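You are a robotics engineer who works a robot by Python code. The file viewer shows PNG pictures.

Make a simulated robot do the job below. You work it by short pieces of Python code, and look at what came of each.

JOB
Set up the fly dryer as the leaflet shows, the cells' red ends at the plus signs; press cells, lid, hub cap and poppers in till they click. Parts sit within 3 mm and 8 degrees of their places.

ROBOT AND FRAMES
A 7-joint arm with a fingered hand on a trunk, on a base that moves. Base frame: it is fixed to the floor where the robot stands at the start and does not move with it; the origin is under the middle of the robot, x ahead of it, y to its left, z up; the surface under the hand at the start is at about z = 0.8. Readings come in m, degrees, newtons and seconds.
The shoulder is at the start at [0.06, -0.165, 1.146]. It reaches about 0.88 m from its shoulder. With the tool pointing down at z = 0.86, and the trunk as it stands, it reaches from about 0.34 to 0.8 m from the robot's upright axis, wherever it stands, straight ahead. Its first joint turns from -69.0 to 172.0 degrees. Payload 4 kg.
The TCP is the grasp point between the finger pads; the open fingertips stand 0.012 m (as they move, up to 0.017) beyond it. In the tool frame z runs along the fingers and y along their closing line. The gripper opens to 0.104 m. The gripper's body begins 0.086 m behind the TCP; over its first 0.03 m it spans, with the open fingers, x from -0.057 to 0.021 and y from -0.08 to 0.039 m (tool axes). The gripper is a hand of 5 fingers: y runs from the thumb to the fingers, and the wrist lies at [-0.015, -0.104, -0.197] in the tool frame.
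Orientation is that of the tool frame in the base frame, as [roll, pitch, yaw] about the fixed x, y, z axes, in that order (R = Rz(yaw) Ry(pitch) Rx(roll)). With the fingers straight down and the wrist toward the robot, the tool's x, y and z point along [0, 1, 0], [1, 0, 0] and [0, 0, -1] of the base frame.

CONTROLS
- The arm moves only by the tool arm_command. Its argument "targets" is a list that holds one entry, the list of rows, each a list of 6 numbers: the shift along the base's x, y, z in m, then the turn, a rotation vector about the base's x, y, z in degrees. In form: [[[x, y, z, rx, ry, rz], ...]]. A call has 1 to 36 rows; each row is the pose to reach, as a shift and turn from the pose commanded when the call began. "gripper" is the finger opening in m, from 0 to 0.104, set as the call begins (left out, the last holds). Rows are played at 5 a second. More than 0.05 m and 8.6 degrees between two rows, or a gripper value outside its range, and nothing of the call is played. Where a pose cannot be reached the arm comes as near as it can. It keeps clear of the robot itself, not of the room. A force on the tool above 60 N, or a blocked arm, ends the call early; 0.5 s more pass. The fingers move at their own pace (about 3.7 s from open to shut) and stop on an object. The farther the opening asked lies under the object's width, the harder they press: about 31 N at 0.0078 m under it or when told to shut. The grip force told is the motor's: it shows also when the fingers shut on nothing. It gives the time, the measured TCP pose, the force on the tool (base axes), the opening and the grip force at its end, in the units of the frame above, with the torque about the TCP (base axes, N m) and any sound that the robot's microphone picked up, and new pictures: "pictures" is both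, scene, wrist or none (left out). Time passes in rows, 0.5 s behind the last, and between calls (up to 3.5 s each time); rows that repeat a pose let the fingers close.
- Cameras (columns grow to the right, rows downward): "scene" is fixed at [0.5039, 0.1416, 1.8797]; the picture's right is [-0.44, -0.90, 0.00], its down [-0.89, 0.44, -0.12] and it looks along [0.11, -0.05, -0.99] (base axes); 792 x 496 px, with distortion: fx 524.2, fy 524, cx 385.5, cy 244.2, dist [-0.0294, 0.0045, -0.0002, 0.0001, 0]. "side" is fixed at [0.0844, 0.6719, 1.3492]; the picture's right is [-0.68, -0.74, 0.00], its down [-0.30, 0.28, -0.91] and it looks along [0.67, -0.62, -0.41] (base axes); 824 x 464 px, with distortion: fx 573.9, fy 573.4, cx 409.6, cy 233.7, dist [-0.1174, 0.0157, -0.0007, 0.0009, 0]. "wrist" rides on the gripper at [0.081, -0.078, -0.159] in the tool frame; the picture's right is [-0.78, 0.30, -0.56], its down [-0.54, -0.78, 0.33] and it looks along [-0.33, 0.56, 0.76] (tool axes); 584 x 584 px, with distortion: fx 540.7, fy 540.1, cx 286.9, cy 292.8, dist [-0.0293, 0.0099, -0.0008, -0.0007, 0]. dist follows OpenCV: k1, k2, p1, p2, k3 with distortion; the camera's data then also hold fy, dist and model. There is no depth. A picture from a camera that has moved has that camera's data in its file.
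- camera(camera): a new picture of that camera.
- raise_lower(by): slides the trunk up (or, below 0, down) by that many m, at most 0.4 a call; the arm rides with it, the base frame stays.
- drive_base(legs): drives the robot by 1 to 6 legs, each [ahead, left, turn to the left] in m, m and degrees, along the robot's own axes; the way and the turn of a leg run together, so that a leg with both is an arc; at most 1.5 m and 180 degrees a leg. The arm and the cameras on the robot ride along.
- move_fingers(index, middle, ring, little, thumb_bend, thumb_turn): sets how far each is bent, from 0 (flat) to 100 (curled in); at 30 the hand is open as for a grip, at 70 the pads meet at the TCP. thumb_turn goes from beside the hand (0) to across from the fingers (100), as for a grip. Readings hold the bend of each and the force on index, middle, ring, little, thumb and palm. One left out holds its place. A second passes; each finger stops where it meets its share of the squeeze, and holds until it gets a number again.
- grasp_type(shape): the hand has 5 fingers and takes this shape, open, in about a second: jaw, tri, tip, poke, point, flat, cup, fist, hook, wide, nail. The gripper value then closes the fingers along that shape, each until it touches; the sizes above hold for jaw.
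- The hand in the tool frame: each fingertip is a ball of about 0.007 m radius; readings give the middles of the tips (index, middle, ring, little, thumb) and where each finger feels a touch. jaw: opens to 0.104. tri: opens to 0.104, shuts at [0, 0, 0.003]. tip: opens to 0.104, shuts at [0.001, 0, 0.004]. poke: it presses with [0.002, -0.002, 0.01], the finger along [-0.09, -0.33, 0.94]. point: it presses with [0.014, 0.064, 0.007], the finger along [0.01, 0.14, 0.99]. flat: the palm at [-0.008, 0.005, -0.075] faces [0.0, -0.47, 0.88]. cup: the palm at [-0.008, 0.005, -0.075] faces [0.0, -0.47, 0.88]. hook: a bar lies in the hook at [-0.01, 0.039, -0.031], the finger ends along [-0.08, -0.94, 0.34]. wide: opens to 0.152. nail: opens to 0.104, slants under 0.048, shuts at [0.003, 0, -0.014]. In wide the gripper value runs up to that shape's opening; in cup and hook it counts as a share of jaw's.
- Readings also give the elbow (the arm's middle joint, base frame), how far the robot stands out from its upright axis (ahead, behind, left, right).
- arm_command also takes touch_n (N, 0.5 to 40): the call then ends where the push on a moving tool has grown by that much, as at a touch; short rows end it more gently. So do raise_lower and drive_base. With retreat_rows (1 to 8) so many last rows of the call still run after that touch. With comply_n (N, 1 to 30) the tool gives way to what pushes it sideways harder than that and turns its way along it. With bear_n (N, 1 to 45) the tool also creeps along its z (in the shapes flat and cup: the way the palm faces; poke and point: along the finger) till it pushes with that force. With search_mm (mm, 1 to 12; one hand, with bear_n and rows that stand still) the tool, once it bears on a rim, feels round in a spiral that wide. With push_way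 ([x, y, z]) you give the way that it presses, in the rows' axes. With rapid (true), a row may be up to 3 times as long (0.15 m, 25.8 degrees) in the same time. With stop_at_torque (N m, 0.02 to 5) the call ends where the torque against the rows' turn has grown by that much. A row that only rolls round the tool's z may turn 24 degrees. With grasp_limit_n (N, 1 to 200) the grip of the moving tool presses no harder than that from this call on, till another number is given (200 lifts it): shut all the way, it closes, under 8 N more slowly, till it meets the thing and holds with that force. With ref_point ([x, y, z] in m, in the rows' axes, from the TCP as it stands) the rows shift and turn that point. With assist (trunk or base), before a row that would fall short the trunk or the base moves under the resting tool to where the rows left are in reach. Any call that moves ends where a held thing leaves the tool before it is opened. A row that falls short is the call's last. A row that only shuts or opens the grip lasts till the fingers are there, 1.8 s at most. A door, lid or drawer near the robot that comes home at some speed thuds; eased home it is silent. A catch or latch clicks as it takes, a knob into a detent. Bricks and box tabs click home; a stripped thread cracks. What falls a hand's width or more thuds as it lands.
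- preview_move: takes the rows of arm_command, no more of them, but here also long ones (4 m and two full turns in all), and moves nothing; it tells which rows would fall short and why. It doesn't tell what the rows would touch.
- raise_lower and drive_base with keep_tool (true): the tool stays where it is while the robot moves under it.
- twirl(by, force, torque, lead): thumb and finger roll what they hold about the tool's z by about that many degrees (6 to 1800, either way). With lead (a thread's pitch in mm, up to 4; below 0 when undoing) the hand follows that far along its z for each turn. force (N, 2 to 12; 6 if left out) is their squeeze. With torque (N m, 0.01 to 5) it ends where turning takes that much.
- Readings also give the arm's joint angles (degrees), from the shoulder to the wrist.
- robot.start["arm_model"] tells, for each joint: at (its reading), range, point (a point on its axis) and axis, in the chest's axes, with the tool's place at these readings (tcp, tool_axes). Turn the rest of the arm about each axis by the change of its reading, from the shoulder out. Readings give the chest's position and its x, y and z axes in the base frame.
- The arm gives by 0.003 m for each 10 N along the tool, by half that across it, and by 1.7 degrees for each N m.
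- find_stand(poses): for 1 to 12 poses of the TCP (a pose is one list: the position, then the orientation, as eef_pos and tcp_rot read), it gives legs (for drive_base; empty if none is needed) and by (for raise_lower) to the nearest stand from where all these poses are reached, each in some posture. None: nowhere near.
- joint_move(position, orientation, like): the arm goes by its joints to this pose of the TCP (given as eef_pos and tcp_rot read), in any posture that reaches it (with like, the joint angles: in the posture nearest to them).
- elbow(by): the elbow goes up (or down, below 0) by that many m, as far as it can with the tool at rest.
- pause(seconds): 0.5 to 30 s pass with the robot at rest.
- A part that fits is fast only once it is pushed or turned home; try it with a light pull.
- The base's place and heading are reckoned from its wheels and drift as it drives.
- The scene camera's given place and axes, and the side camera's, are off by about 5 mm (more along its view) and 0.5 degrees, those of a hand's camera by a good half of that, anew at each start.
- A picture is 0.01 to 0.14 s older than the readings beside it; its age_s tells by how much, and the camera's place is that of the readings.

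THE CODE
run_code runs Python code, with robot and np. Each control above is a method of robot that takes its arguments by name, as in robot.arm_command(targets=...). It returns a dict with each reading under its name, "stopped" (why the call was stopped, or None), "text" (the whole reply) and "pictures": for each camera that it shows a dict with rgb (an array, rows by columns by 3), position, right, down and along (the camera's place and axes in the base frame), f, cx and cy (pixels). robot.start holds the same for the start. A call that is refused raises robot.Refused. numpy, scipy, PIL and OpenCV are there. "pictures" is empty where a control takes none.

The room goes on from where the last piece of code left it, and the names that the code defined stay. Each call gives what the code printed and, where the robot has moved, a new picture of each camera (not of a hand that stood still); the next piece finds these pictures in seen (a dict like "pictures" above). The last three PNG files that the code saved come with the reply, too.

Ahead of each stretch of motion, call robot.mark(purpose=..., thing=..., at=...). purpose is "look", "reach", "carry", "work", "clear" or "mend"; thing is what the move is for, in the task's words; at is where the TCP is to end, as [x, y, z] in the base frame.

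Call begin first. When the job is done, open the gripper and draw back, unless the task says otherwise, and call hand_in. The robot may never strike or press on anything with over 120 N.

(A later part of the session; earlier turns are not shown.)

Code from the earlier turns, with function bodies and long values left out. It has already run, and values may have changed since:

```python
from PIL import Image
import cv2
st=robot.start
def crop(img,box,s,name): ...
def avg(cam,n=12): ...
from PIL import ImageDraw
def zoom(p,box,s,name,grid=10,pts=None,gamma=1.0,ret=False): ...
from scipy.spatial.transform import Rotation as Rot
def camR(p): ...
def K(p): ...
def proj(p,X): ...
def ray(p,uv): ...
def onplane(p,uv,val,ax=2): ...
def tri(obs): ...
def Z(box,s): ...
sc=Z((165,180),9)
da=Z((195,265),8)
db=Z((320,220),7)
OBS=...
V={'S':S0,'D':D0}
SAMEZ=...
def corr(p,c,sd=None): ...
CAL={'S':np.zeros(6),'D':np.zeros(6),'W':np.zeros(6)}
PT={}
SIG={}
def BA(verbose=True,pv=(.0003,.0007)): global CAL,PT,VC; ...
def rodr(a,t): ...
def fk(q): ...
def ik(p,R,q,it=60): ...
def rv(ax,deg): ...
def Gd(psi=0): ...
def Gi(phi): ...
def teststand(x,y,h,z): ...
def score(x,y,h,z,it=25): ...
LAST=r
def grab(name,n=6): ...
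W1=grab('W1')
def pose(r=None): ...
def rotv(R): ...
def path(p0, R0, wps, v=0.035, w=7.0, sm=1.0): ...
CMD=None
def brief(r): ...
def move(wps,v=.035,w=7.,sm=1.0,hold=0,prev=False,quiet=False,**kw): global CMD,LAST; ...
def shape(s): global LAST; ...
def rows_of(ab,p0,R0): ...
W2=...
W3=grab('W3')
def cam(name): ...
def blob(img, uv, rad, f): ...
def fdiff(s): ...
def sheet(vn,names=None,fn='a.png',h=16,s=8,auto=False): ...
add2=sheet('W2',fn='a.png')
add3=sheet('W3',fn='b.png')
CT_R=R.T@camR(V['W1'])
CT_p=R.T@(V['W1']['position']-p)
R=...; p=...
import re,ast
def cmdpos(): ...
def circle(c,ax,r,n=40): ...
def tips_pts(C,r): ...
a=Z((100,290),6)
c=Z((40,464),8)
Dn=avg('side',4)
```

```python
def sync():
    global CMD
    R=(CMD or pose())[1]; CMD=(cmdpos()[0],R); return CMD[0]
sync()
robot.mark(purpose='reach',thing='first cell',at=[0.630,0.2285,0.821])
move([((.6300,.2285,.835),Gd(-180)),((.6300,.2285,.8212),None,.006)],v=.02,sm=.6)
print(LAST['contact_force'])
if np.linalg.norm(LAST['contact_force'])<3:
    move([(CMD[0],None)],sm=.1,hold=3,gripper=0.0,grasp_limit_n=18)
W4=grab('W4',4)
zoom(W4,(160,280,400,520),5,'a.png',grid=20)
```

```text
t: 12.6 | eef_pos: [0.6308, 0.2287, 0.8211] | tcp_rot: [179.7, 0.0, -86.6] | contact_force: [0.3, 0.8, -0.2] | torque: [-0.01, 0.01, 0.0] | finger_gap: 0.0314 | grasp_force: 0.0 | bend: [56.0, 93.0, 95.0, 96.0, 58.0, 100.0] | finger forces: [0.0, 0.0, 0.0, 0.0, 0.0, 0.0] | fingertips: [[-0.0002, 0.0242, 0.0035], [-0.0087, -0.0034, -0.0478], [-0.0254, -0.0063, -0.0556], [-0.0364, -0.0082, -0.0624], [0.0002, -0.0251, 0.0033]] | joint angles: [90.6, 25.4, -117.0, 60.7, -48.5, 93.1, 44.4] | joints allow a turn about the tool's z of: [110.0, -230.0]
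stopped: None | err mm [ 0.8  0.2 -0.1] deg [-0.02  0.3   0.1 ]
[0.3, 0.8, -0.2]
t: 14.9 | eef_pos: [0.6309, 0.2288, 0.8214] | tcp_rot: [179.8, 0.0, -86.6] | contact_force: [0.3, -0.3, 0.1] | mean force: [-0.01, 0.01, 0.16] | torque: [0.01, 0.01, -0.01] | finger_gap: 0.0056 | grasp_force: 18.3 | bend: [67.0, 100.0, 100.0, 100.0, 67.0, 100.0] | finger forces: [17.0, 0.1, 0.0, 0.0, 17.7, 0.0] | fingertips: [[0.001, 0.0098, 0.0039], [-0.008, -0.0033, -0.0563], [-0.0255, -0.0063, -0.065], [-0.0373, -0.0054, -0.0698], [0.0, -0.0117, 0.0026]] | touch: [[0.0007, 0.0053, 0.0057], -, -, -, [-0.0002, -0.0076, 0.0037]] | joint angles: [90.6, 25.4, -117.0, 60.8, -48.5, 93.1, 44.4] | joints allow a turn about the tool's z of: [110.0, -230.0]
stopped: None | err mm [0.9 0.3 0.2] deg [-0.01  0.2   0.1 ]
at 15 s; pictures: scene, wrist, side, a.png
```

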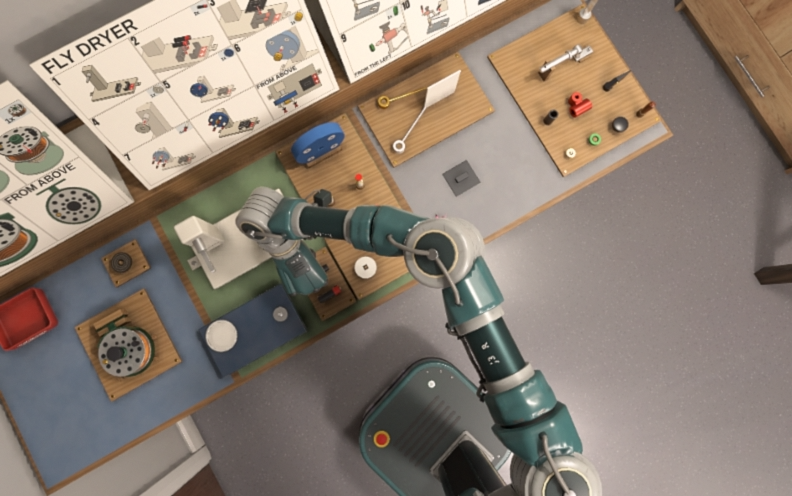

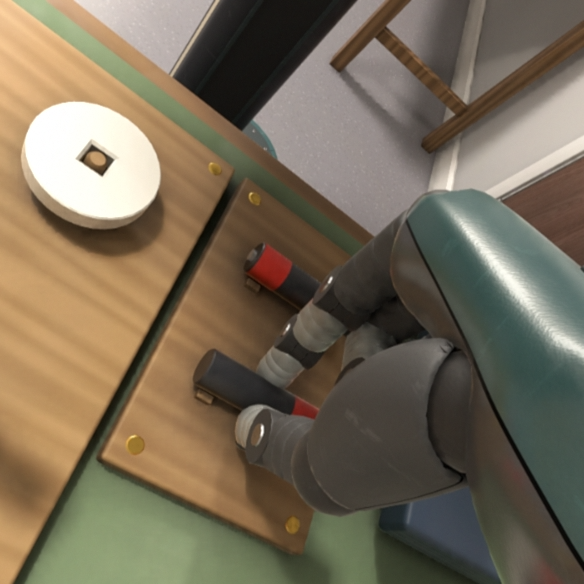

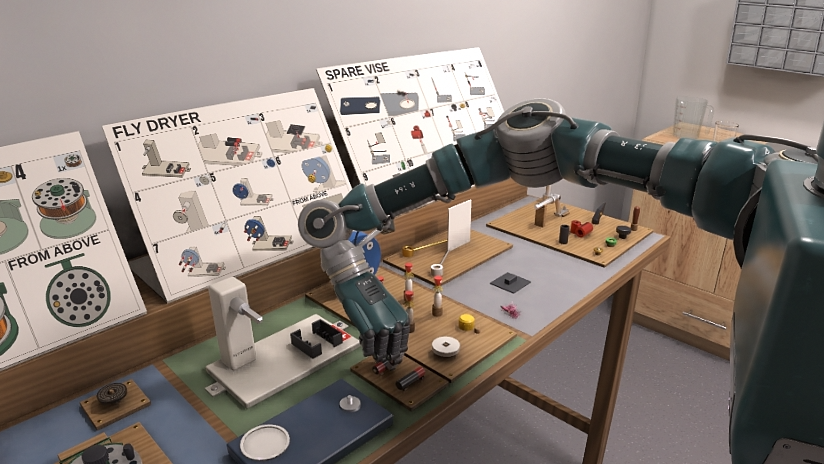

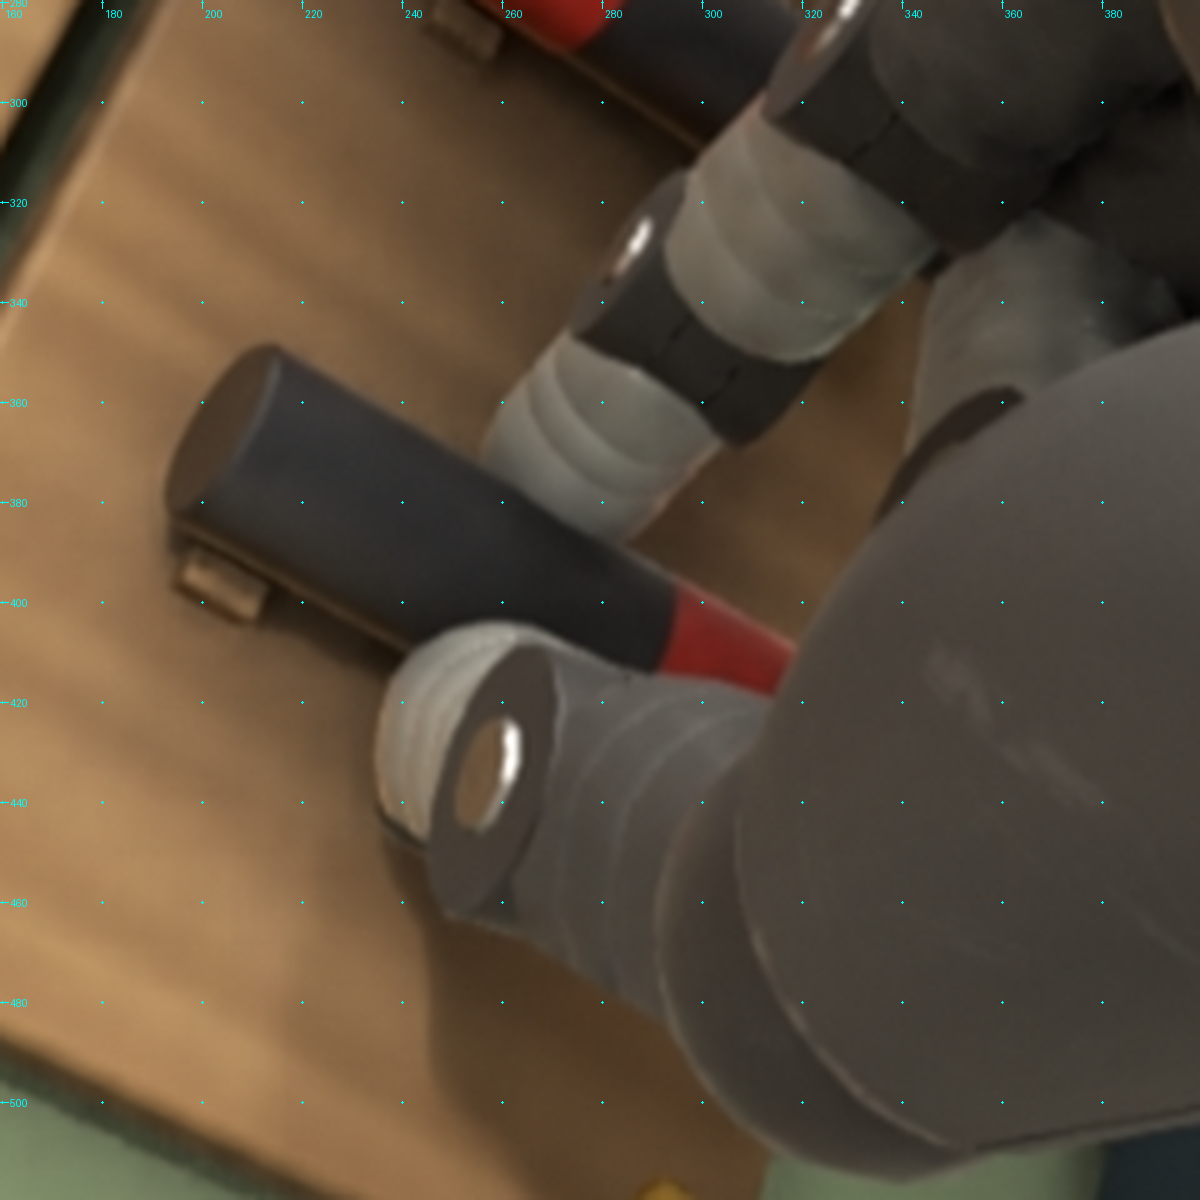

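```python
S,D=VC['S'],VC['D']
HC={}
for n,a,b in [('hFL',sc(770,414),da(763,550)),('hFR',sc(1005,282),da(1003,432)),('hFRi',sc(938,320),da(935,466)),('hFLi',sc(840,373),da(838,512))]:
    HC[n]=tri([(S,a),(D,b)])[0]
zt=np.mean([v[2] for v in HC.values()])
for n,b in [('hNL',da(938,658)),('hNLi',da(1005,625)),('hNR',da(1172,540)),('hNRi',da(1108,575))]: HC[n]=onplane(D,b,zt)
hc=np.mean(list(HC.values()),0); print(hc)
robot.mark(purpose='carry',thing='first cell',at=[hc[0]-.0125,hc[1],0.828])
wps=[((.630,.2285,.835),None,.012),((.634,.231,.862),Gd(-170)),((.68,.252,.875),Gd(-90)),((hc[0]-.0125,hc[1]-.0007,.868),Gd(0))]
move(wps,prev=True)
move(wps)
W5=grab('W5',6)
zoom(W5,(100,280,400,584),4,'a.png',grid=20,gamma=.6)
```

```text
[0.7482 0.2745 0.833 ]
29 rows; every row is in reach
fingertips at the last pose, as now bent (base frame): [[0.746, 0.275, 0.864], [0.733, 0.266, 0.925], [0.731, 0.249, 0.933], [0.732, 0.237, 0.938], [0.724, 0.273, 0.865]]
t: 18.5 | eef_pos: [0.684, 0.2532, 0.8751] | tcp_rot: [180.0, 0.1, 10.3] | contact_force: [-0.2, -0.2, -0.1] | torque: [0.0, 0.01, -0.02] | finger_gap: 0.0 | grasp_force: 8.6 | bend: [67.0, 94.0, 96.0, 97.0, 70.0, 100.0] | finger forces: [0.0, 0.0, 0.0, 0.0, 0.1, 0.1] | fingertips: [[0.0009, 0.0071, 0.0052], [-0.0092, -0.0042, -0.049], [-0.0249, -0.0074, -0.0572], [-0.036, -0.0077, -0.0628], [-0.001, -0.0066, 0.0027]] | joint angles: [101.4, 15.0, -123.6, 72.2, -86.6, 97.9, -28.1] | joints allow a turn about the tool's z of: [210.0, -130.0] | stopped in row 17: the held thing left the tool; the commanded pose is now the measured one
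stopped: stopped in row 17: the held thing left the tool; the commanded pose is now the measured one | err mm [-51.7 -20.6   7.1] deg [ -0.09   0.07 -83.  ]
at 19 s; pictures: scene, wrist, side, a.png
```

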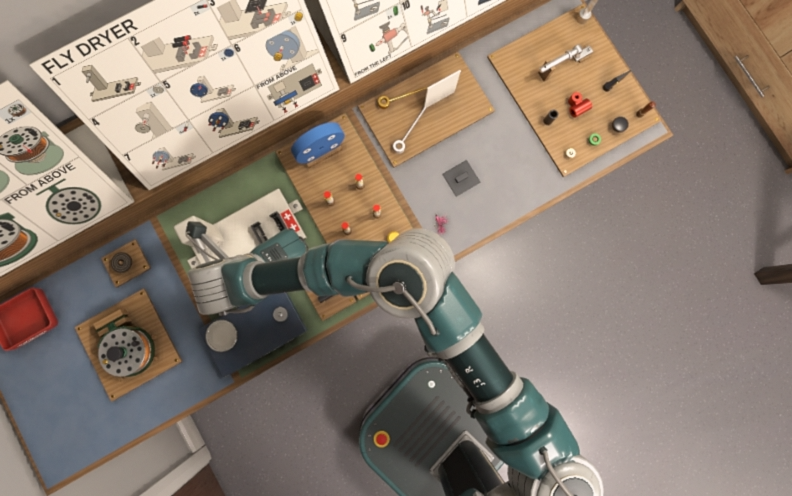

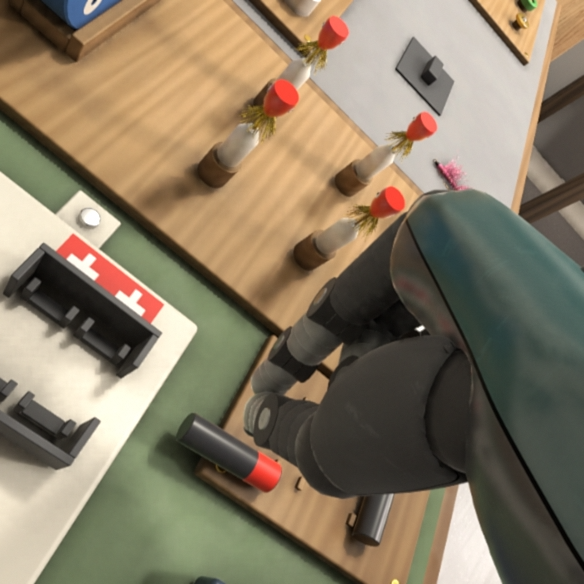

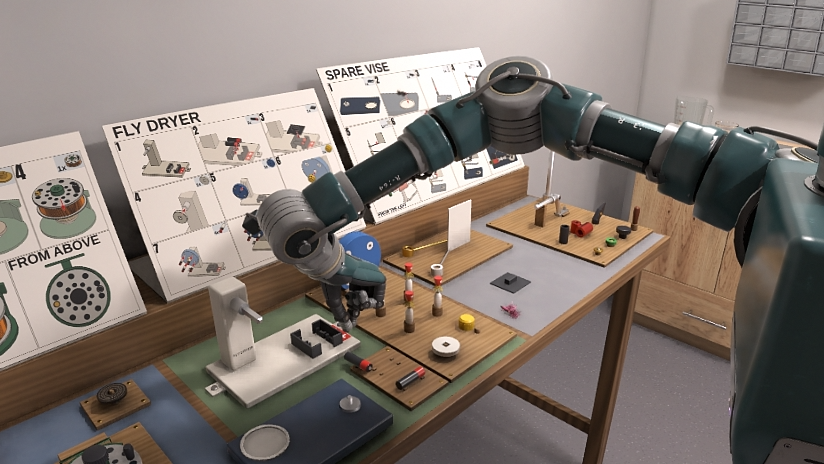

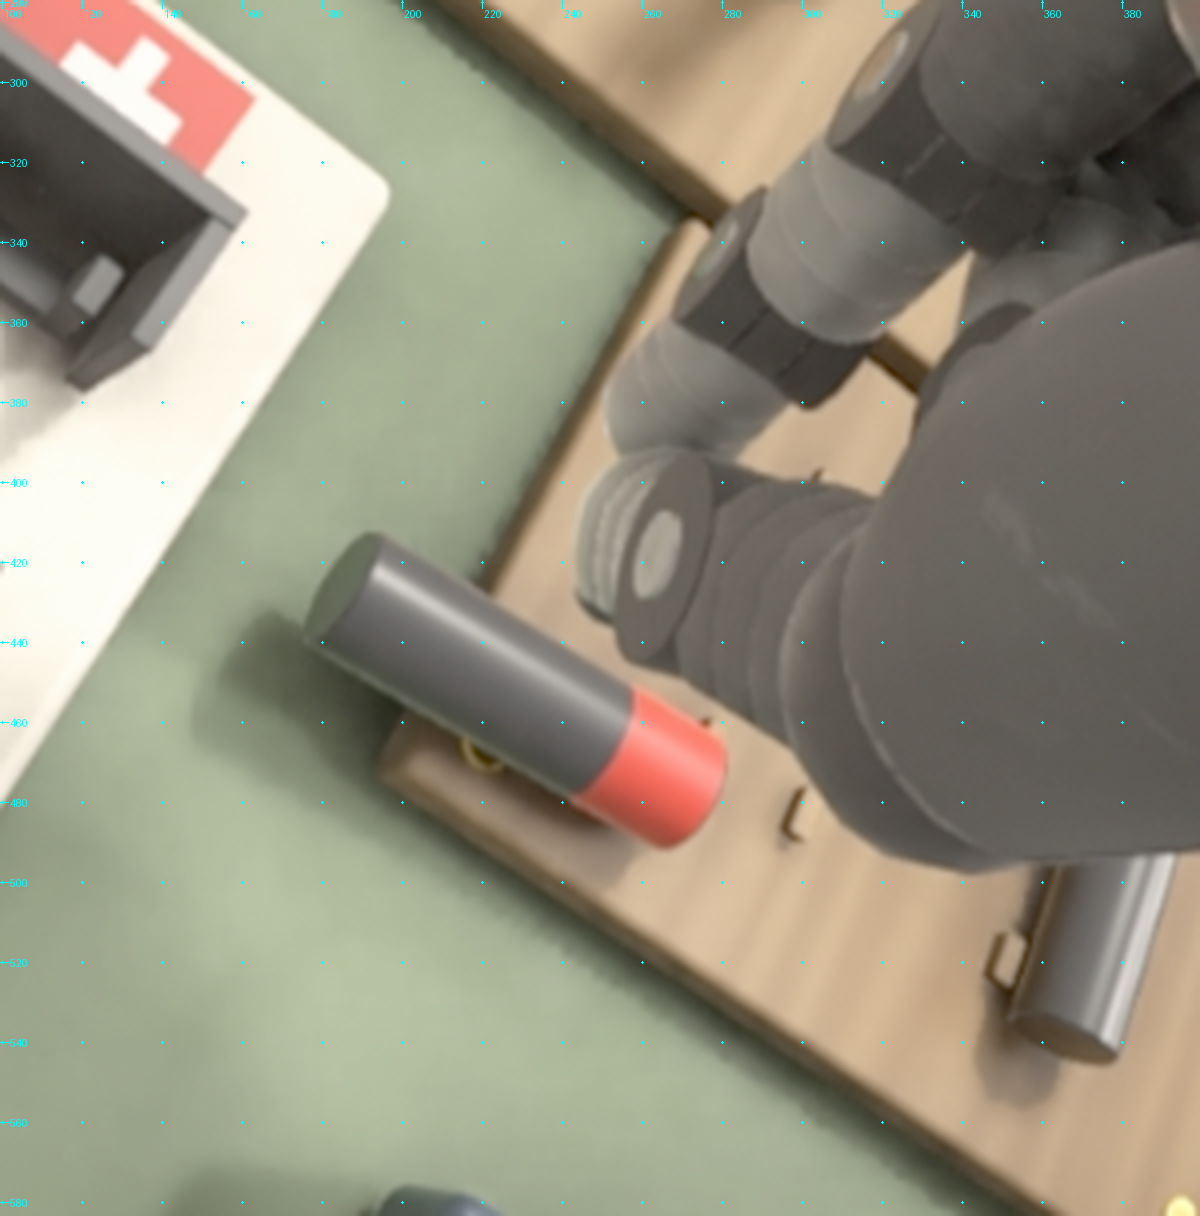

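```python
W5b=avg('wrist',4); print('changed px',(np.abs(W5b['rgbf']-W5['rgbf']).max(2)>25).sum())
W5=grab('W5',8); print(cmdpos())
add5=sheet('W5',names=['scrR','pA','pB','pC','pD','lFL','lFR','lNR','lNL','v5','brass','c3'],fn='b.png',h=20,s=7)
add4=sheet('W4',names=['k2','c1','c2','c4','disc'],fn='c.png',h=22,s=6)
zoom(W5,(0,220,200,480),6,'a.png',grid=20,gamma=.6)
```

```text
changed px 0
(array([0.6843, 0.2541, 0.8752]), array([ 0.9955,  0.2238, -0.8356]))
at 19 s; pictures: scene, wrist, side, b.png, c.png, a.png
```

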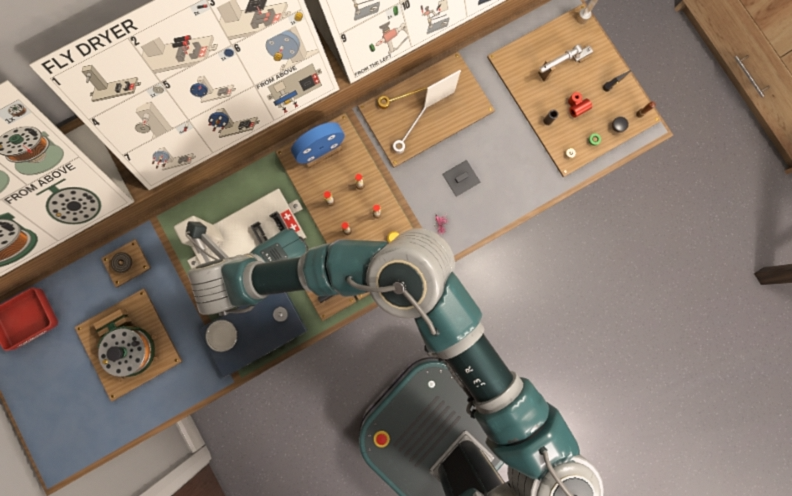

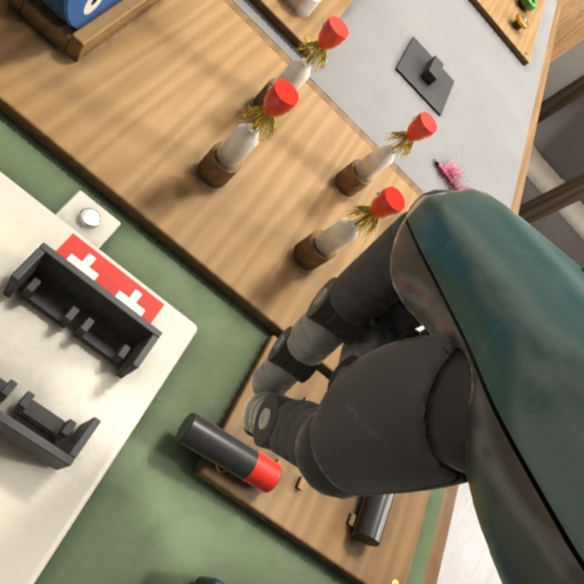

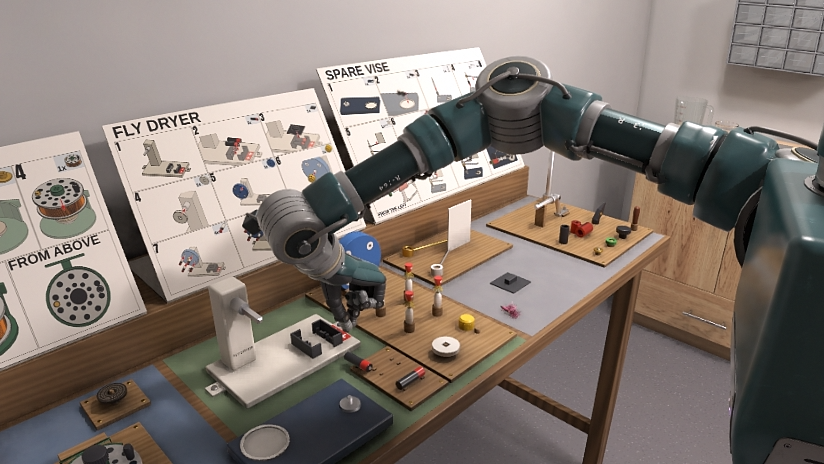

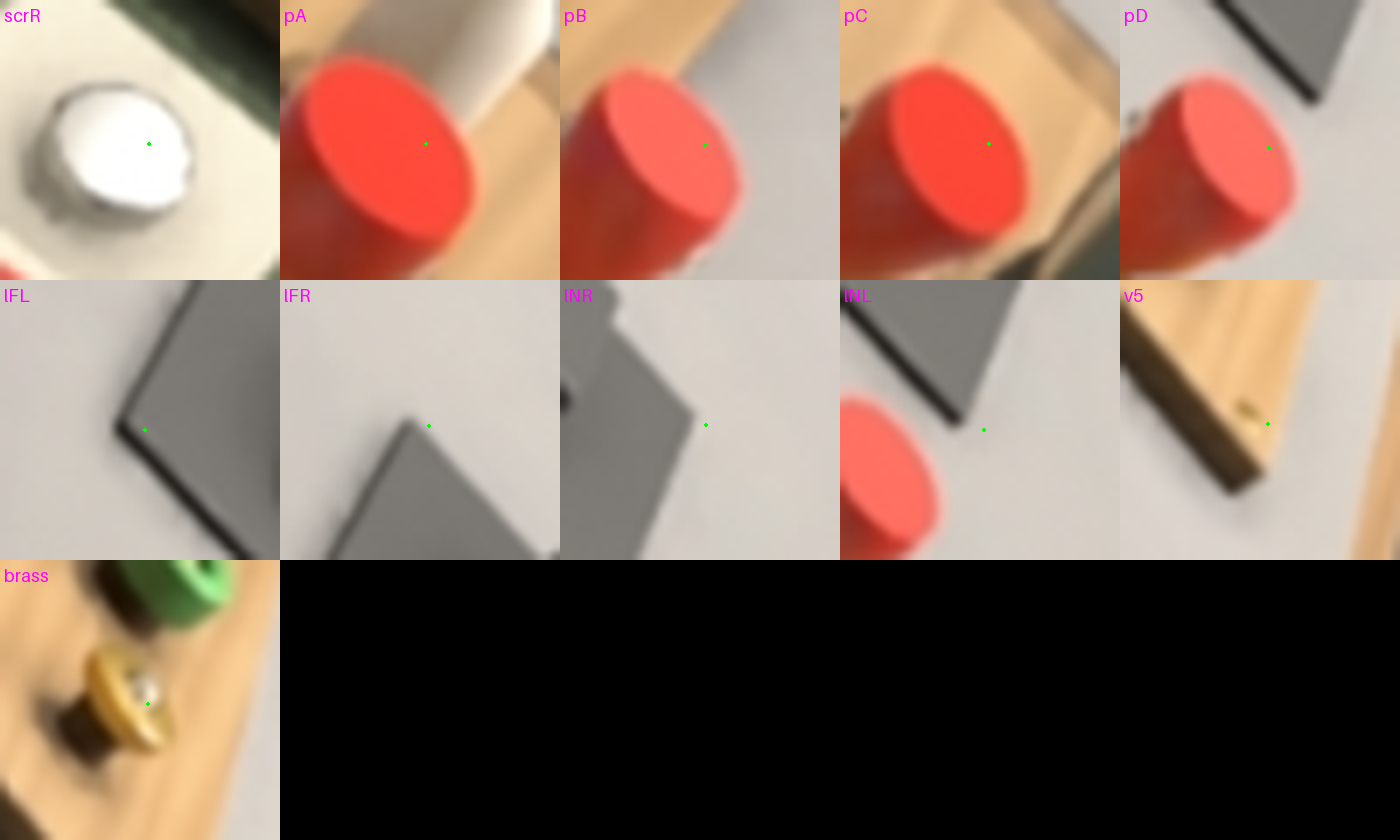

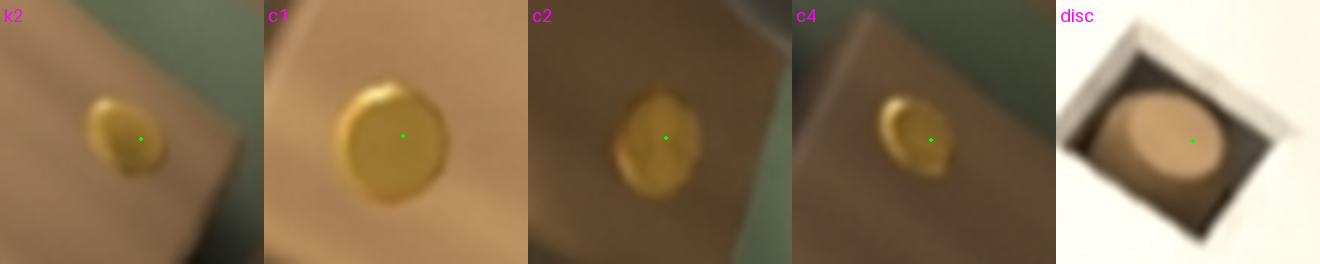

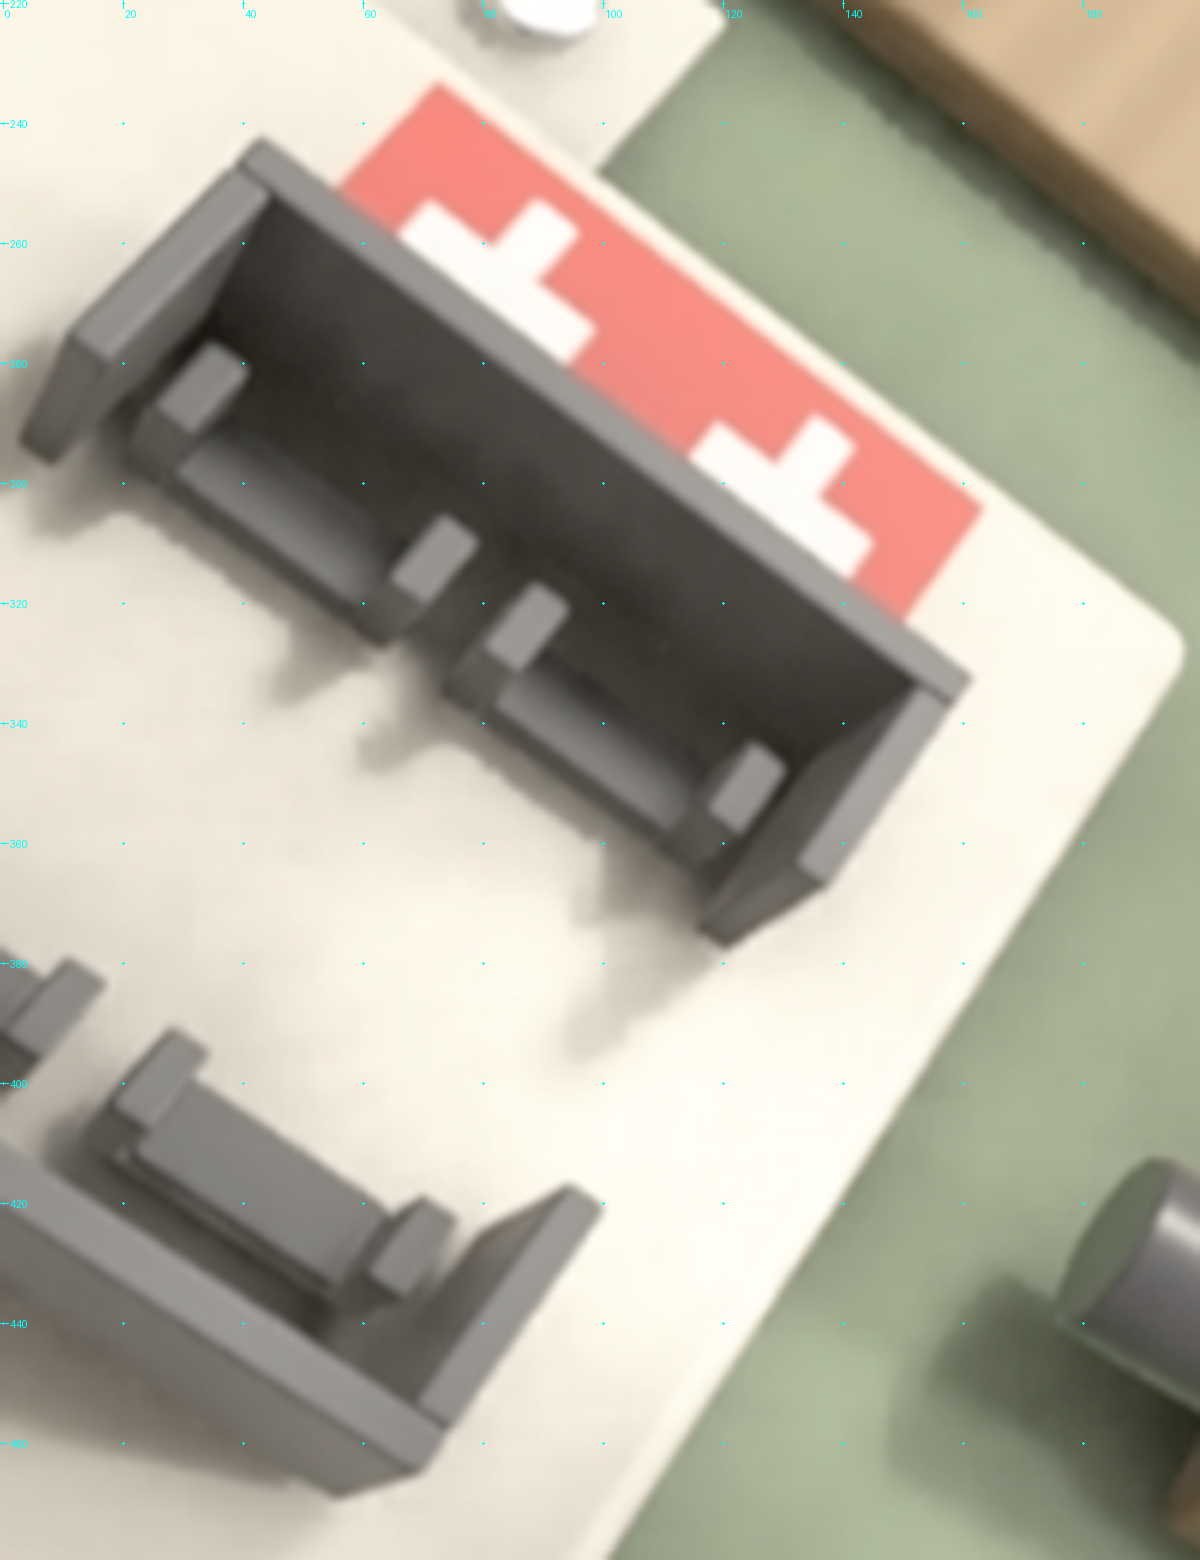

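```python
add5(pA=(390,148),pB=(672,145),pC=(959,151),pD=(1239,147),lFL=(121,424),lFR=(412,417),lNR=(696,416),lNL=(964,420),v5=(1249,411),scrR=(123,148))
add4(k2=(127,137),c1=(391,143),c2=(657,143),c4=(916,137))
OBS['disc']['W4']=Z([int(proj(cam('W4'),PT['disc'])[0,0])-22,int(proj(cam('W4'),PT['disc'])[0,1])-22],6)(1174-1056,136)
h=Z((0,220),6); w=Z((0,180),5)
OBS['hFR']={'S':sc(1005,282),'D':da(1003,432),'W5':h(262,136),'W1':w(187,101)}
OBS['hFRi']={'S':sc(938,320),'D':da(935,466),'W5':h(70,335),'W1':w(105,18)}
OBS['hNR']={'D':da(1172,540),'W5':h(974,678)}; OBS['hNRi']={'D':da(1108,575),'W5':h(829,884)}
OBS['hNLi']={'D':da(1005,625),'W5':h(604,1208)}; OBS['hNL']={'D':da(938,658),'W5':h(420,1472)}
OBS['hFL']={'S':sc(770,414),'D':da(763,550)}; OBS['hFLi']={'S':sc(840,373),'D':da(838,512)}
OBS['redF']={'W1':w(238,264),'W5':h(438,80)}; OBS['redN']={'W5':h(985,508),'D':da(1250,572)}
OBS['plusF']['W5']=h(497,281)
SAMEZ.append(['hFR','hFRi','hNR','hNRi','hNLi','hNL','hFL','hFLi']); SAMEZ.append(['redF','redN','plusF'])
for k in SAMEZ[-2]+['redN']: SIG[k]=1.5
OBS['cf_blk']['W4']=Z((160,280),5)(222,432)
BA(verbose=['c1','c2','c4','disc','cf_blk','cn_red','cn_blk','pA','pD','lFL','lFR','lNR','lNL']+SAMEZ[-1]+SAMEZ[-2],pv=(.0007,.001))
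C=VC['W5']; zf=PT['redF'][2]-.0004
# saddle heights: post foot vs post top corners share x,y
def height(C,foot,top,zf):
    P=onplane(C,foot,zf); zs=np.linspace(zf,zf+.03,301); e=np.linalg.norm(proj(C,np.c_[np.tile(P[:2],(301,1)),zs])-top,axis=1); return P,zs[e.argmin()]-zf,e.min()
print('wall',height(C,h(726,950),h(829,884),zf))
print('post',height(C,h(443,690),h(483,647),zf),height(C,h(383,648),h(425,603),zf))
for n,u in dict(F1=(201,387),F2=(433,560),N1=(526,627),N2=(746,789),LF2=(55,1007),LN1=(161,1077),LN2=(413,1246)).items(): print(n,onplane(C,h(*u),zf+.008))
Dn=avg('side',6)
zoom(Dn,(335,340,385,380),20,'a.png',grid=5)
q=Z((100,280),4)
for u in [(345,587),(607,741),(688,790)]: print(onplane(C,q(*u),PT['c2'][2]+.0065))
```

```text
cost 46.524761758613835 n 213
S [1.0289 0.4278 0.4082] [0.0471 0.2756 0.0391] sd [2.2095 2.417  3.3174] [0.1303 0.1174 0.1668]
D [-2.1636  1.635  -4.8203] [ 0.0911 -0.3478  0.0373] sd [2.2814 2.4603 2.5797] [0.0609 0.1533 0.093 ]
W [ 2.1299 -0.6838  3.2587] [-0.1956 -0.2896 -0.1075] sd [1.5272 1.014  1.9849] [0.1183 0.0829 0.1376]
stands [0] [ 0.0015 -0.0035  0.0026]
pA [0.7511 0.1396 0.8811] [0.5 0.5 2.7] {'S': [-0.0, -0.0], 'D': [-0.1, 0.2], 'W1': [0.2, -0.4], 'W2': [0.3, 0.1], 'W5': [0.0, -0.0]}
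pD [0.6851 0.0656 0.8811] [0.6 0.6 2.7] {'S': [-0.0, -0.1], 'D': [0.0, 0.4], 'W1': [0.2, -0.1], 'W5': [0.2, 0.0]}
disc [0.5955 0.1352 0.8233] [0.5 0.5 2.8] {'S': [0.1, 0.0], 'D': [0.1, -0.1], 'W3': [-0.1, -0.0], 'W4': [0.1, 0.2]}
c1 [0.6643 0.1975 0.8072] [0.4 0.4 2.8] {'S': [0.2, 0.1], 'D': [-0.1, -0.2], 'W2': [-0.0, 0.2], 'W3': [0.4, 0.4], 'W4': [-0.4, -0.2]}
c2 [0.6607 0.2618 0.8073] [0.4 0.5 2.8] {'S': [0.0, -0.0], 'D': [0.0, 0.3], 'W2': [0.1, -0.2], 'W3': [0.2, 0.1], 'W4': [-0.2, 0.0]}
c4 [0.5501 0.1909 0.8072] [0.6 0.5 2.8] {'S': [-0.0, -0.2], 'D': [0.2, -0.0], 'W3': [-0.2, -0.0], 'W4': [0.3, 0.1]}
lFL [ 0.7027 -0.0965  0.8015] [1.  1.1 2.9] {'S': [0.0, -0.1], 'D': [-0.1, 0.1], 'W5': [0.2, 0.0]}
lFR [ 0.7074 -0.1577  0.8016] [1.2 1.3 2.9] {'S': [0.4, 0.1], 'D': [-0.3, -0.1], 'W0': [-0.1, -0.0], 'W5': [-0.1, 0.1]}
lNR [ 0.6512 -0.1615  0.8013] [1.2 1.2 2.9] {'S': [0.0, 0.1], 'D': [0.0, -0.2], 'W5': [-0.3, 0.2]}
lNL [ 0.6467 -0.1008  0.8015] [1.  1.1 2.9] {'S': [-0.2, -0.3], 'D': [0.2, -0.0], 'W5': [0.1, 0.3]}
plusF [0.7633 0.2338 0.8124] [0.5 0.6 2.9] {'S': [-0.0, 0.1], 'W1': [-0.2, 0.0], 'W5': [0.0, -0.2]}
cf_blk [0.6318 0.2037 0.8145] [0.6 0.5 3. ] {'W3': [-0.6, 0.0], 'W2': [-0.7, -0.2], 'W4': [0.5, -0.5]}
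cn_red [0.5816 0.2016 0.8159] [0.8 0.6 3.1] {'W3': [0.1, -0.4], 'W2': [-0.5, -0.3]}
cn_blk [0.5786 0.2491 0.8144] [0.7 0.7 2.9] {'W3': [-0.2, -0.6], 'D': [-0.5, 0.0]}
hFR [0.7781 0.2467 0.8325] [0.6 0.6 2.8] {'S': [-0.1, -0.3], 'D': [-0.0, -0.2], 'W5': [0.1, -0.0], 'W1': [-0.5, 0.0]}
hFRi [0.7768 0.2646 0.8325] [0.6 0.6 2.8] {'S': [-0.4, -0.0], 'D': [-0.1, -0.2], 'W5': [0.4, -0.3], 'W1': [-0.4, -0.2]}
hNR [0.7215 0.2436 0.8326] [0.6 0.6 2.8] {'D': [0.6, -0.1], 'W5': [-0.5, 0.2]}
hNRi [0.7204 0.2611 0.8325] [0.6 0.6 2.8] {'D': [-0.0, -0.0], 'W5': [0.0, -0.0]}
hNLi [0.719  0.286  0.8326] [0.6 0.6 2.8] {'D': [0.3, 0.2], 'W5': [-0.3, -0.0]}
hNL [0.7179 0.3037 0.8326] [0.6 0.6 2.8] {'D': [-0.5, 0.9], 'W5': [0.3, -0.4]}
hFL [0.7738 0.3071 0.8325] [0.9 0.8 2.8] {'S': [-0.2, 0.1], 'D': [0.1, -0.1]}
hFLi [0.7752 0.2888 0.8325] [0.9 0.8 2.8] {'S': [-0.0, 0.0], 'D': [0.0, -0.0]}
redF [0.7761 0.2248 0.8124] [0.6 0.6 2.9] {'W1': [0.1, -0.1], 'W5': [0.0, 0.1]}
redN [0.7264 0.2221 0.8124] [0.6 0.6 2.9] {'W5': [-0.3, 0.1], 'D': [0.3, -0.1]}
wall (array([0.7205, 0.2612, 0.812 ]), np.float64(0.02090000000000003), np.float64(0.10745470678171427))
post (array([0.7466, 0.2595, 0.812 ]), np.float64(0.010499999999999954), np.float64(0.02334622923255324)) (array([0.7514, 0.2599, 0.812 ]), np.float64(0.01100000000000001), np.float64(0.4803370154923657))
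F1 [0.7709 0.257  0.82  ]
F2 [0.7528 0.2561 0.82  ]
N1 [0.7454 0.2556 0.82  ]
N2 [0.7273 0.2545 0.82  ]
LF2 [0.7506 0.2927 0.82  ]
LN1 [0.7432 0.2923 0.82  ]
LN2 [0.7251 0.2912 0.82  ]
[0.6859 0.2605 0.8138]
[0.6503 0.2555 0.8138]
[0.6385 0.254  0.8138]
at 19 s; pictures: a.png
```

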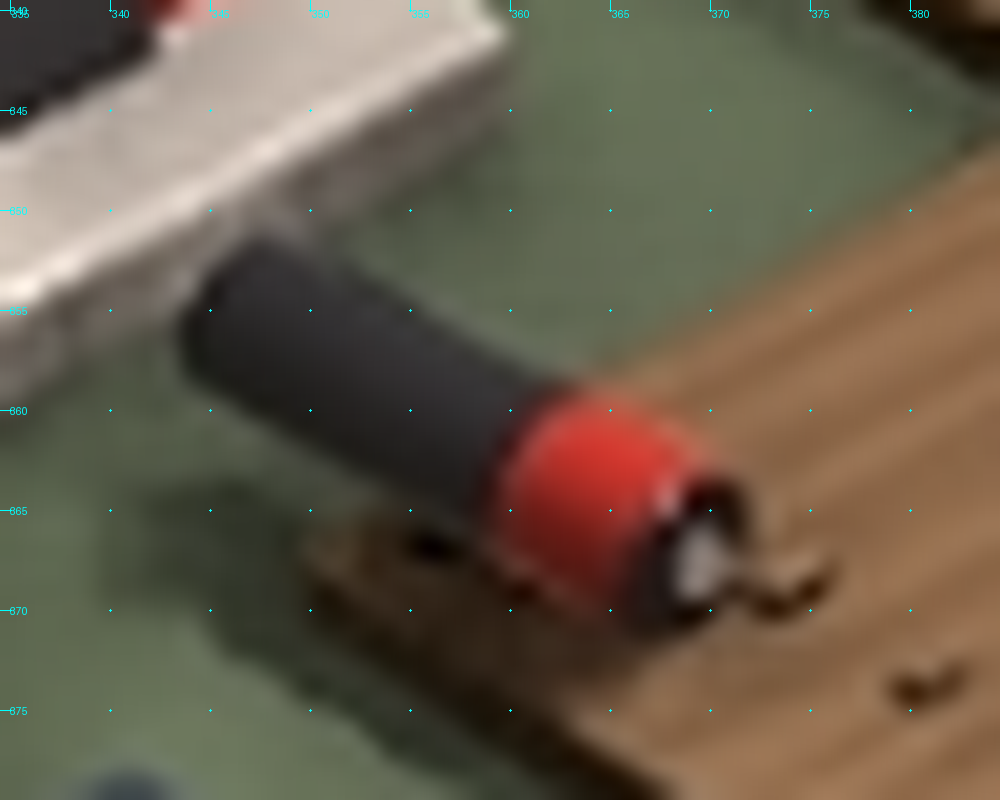

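```python
C=VC['W4']; cc=np.array([.6302,.228,.8147]); ax=rv('z',3.6)@[0,1,0]
pts=np.vstack([tips_pts(C,W4['r']),proj(C,circle(PT['cf_blk'],ax,.007)),proj(C,circle(cc,ax,.007))])
zoom(W4,(170,320,330,470),7,'a.png',grid=0,pts=pts,gamma=.7)
C=VC['W5']; zoom(W5,(170,320,330,500),7,'b.png',grid=0,pts=np.vstack([tips_pts(C,W5['r']),proj(C,circle([0.6859,0.2605,0.8138],[.99,.137,0],.007)),proj(C,circle([0.6385,0.254,0.8138],[.99,.137,0],.007))]),gamma=.7)
C=VC['D']; zoom(Dn,(325,300,395,380),13,'c.png',grid=0,pts=np.vstack([tips_pts(C,W5['r']),proj(C,circle([0.6859,0.2605,0.8138],[.99,.137,0],.007)),proj(C,circle([0.6385,0.254,0.8138],[.99,.137,0],.007))]),gamma=.7)
```

```text
at 19 s; pictures: a.png, b.png, c.png
```

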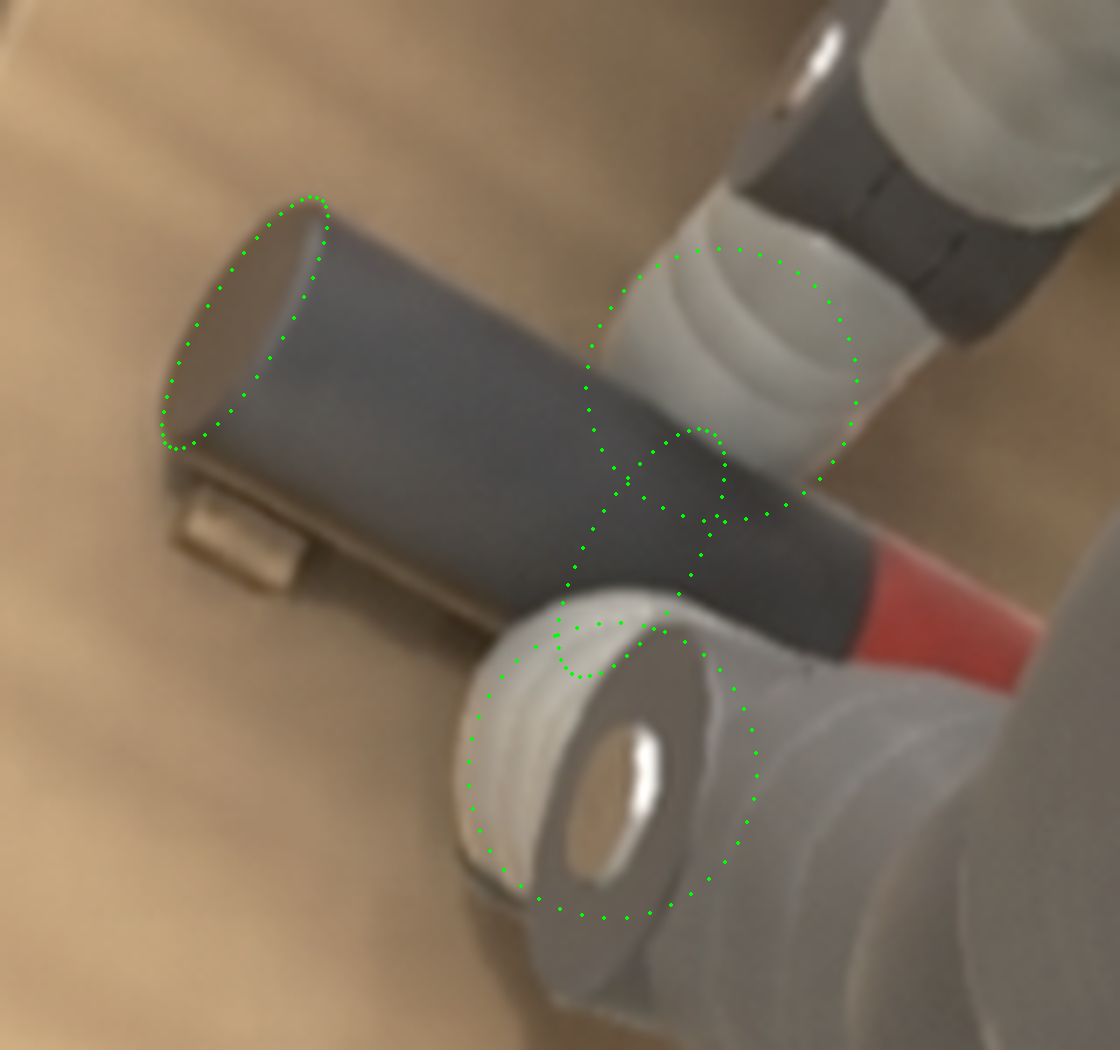

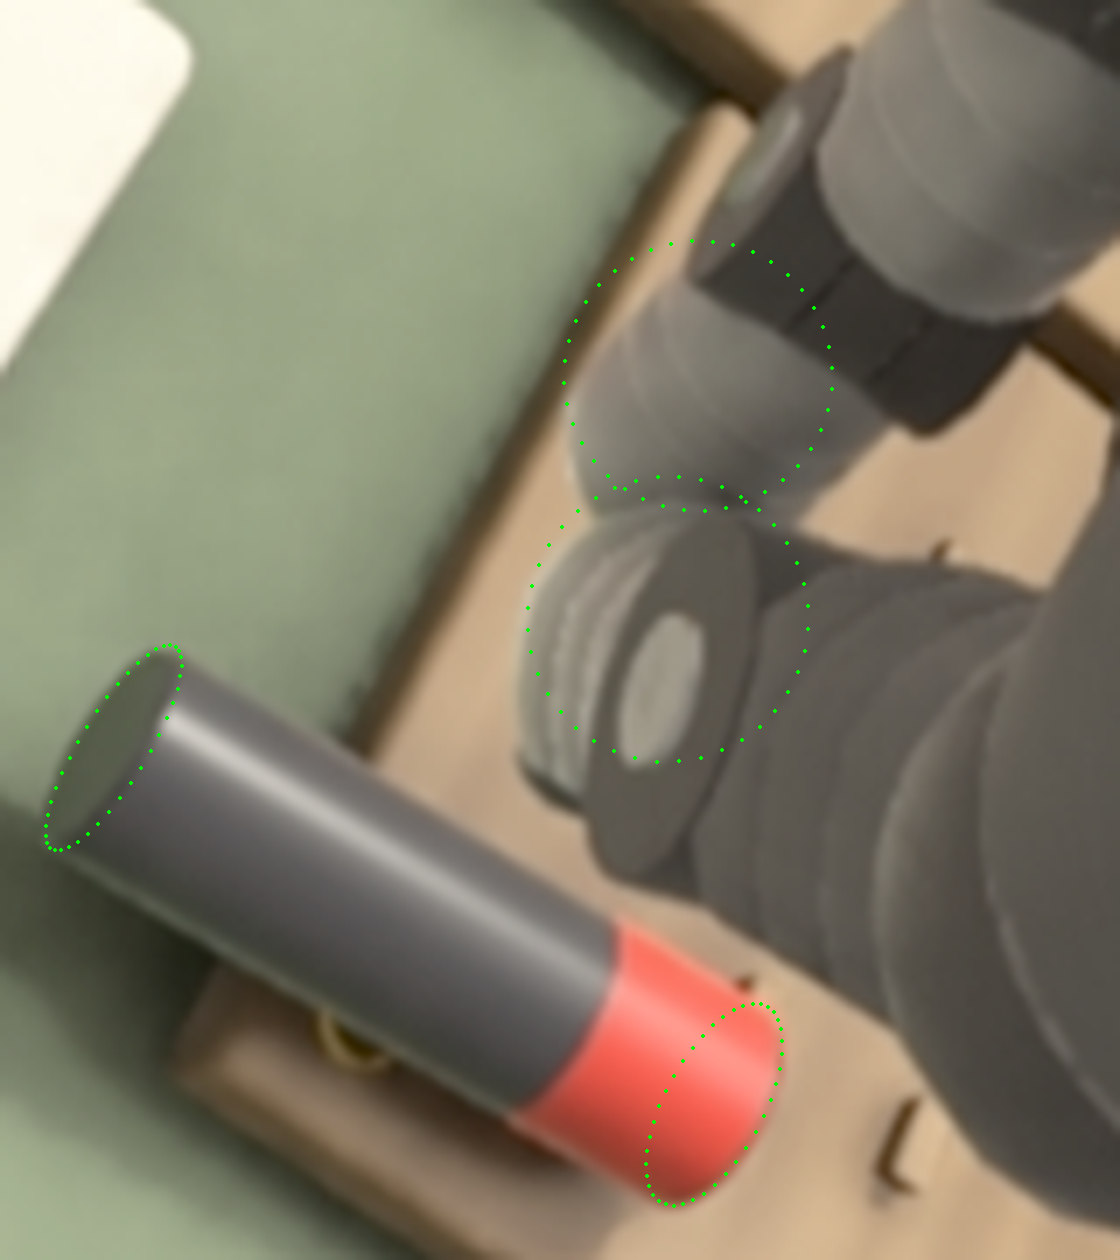

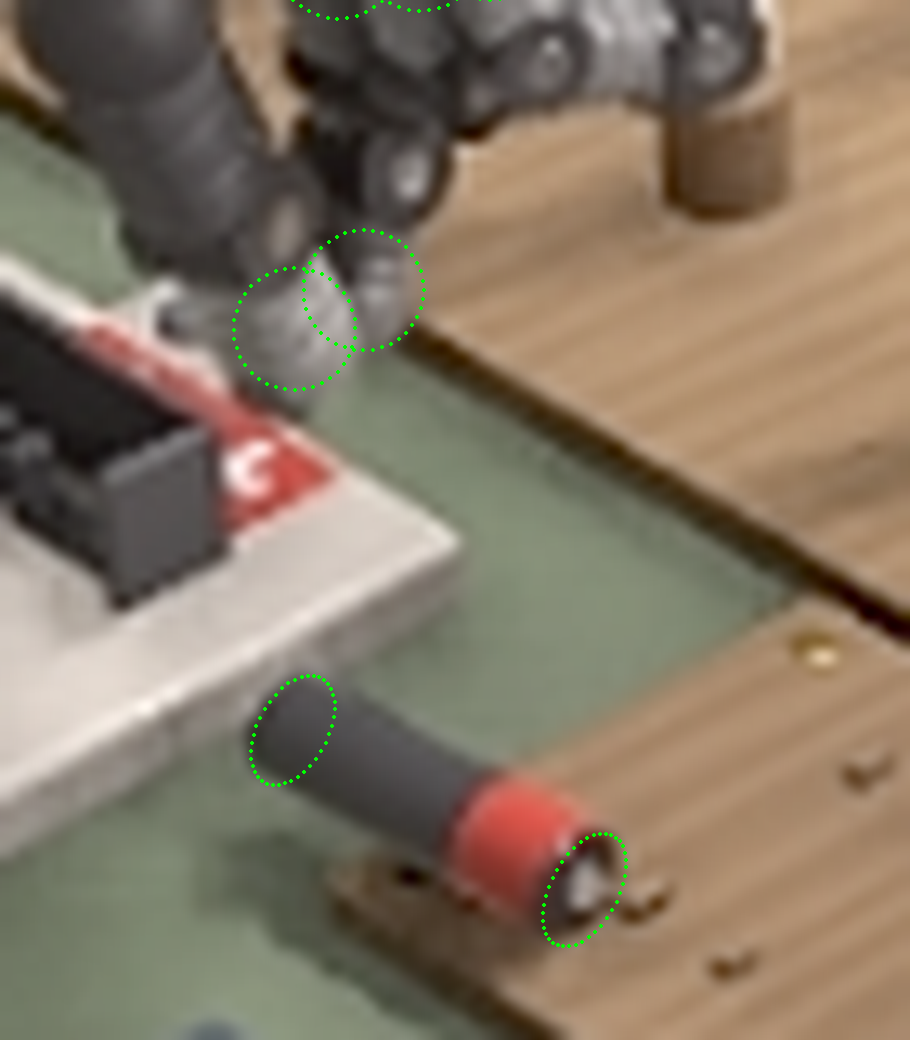

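```python
sync()
Rg=Gd(-85.5)@rv('x',-4); pg=np.array([.6615,.2572,0])+.001*Rg[:,1]-.0005*Rg[:,0]; pg[2]=0
robot.mark(purpose='mend',thing='first cell',at=[pg[0],pg[1],0.8165])
move([(pg+[.004,0,.845],Rg),(pg+[0,0,.830],None,.012),(pg+[0,0,.820],None,.008)],v=.02,sm=.6,gripper=.023)
move([(pg+[0,0,.812],None)],v=.001,sm=.1,touch_n=2)
W6=grab('W6',3); C=cam('W6')
zoom(W6,(170,320,330,470),7,'a.png',grid=0,pts=np.vstack([tips_pts(C,LAST),proj(C,circle([0.6859,0.2605,0.8138],[.99,.137,0],.007))]),gamma=.7)
```

```text
t: 20.1 | eef_pos: [0.66, 0.2554, 0.8199] | tcp_rot: [176.1, -0.1, 7.9] | contact_force: [0.5, -0.6, -1.5] | torque: [0.0, 0.01, 0.01] | finger_gap: 0.0236 | grasp_force: 0.0 | bend: [60.0, 93.0, 95.0, 96.0, 61.0, 100.0] | finger forces: [0.0, 0.1, 0.0, 0.0, 0.1, 0.0] | fingertips: [[-0.0001, 0.0187, 0.0043], [-0.0092, -0.0042, -0.0471], [-0.0249, -0.0069, -0.056], [-0.0364, -0.0083, -0.0621], [0.0004, -0.0199, 0.0021]] | joint angles: [95.5, 11.2, -125.7, 70.8, -87.7, 97.6, -21.3] | joints allow a turn about the tool's z of: [210.0, -130.0]
stopped: None | err mm [-1.1 -0.7 -0.1] deg [ 0.11 -0.09  0.1 ]
t: 21.3 | eef_pos: [0.6616, 0.2563, 0.8183] | tcp_rot: [176.0, -0.1, 7.9] | contact_force: [-0.5, -0.5, 1.6] | torque: [-0.03, -0.02, -0.01] | finger_gap: 0.0239 | grasp_force: 0.1 | bend: [61.0, 93.0, 95.0, 96.0, 61.0, 100.0] | finger forces: [1.9, 0.1, 0.1, 0.0, 0.0, 0.1] | fingertips: [[-0.0001, 0.0187, 0.0043], [-0.0092, -0.0042, -0.0471], [-0.0249, -0.0069, -0.056], [-0.0364, -0.0083, -0.0621], [0.0004, -0.0199, 0.0021]] | touch: [[0.003, 0.0199, 0.0115], -, -, -, -] | joint angles: [95.3, 11.1, -125.8, 70.5, -87.8, 97.6, -21.4] | joints allow a turn about the tool's z of: [210.0, -130.0] | stopped in row 3: the force on the tool changed by as much as was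 asked; the commanded pose now lies on the row's line, as far along as the tool got
stopped: stopped in row 3: the force on the tool changed by as much as was asked; the commanded pose now lies on the row's line, as far along as the tool got | err mm [0.5 0.2 6.3] deg [ 0.01 -0.1   0.1 ]
at 21 s; pictures: scene, wrist, side, a.png
```

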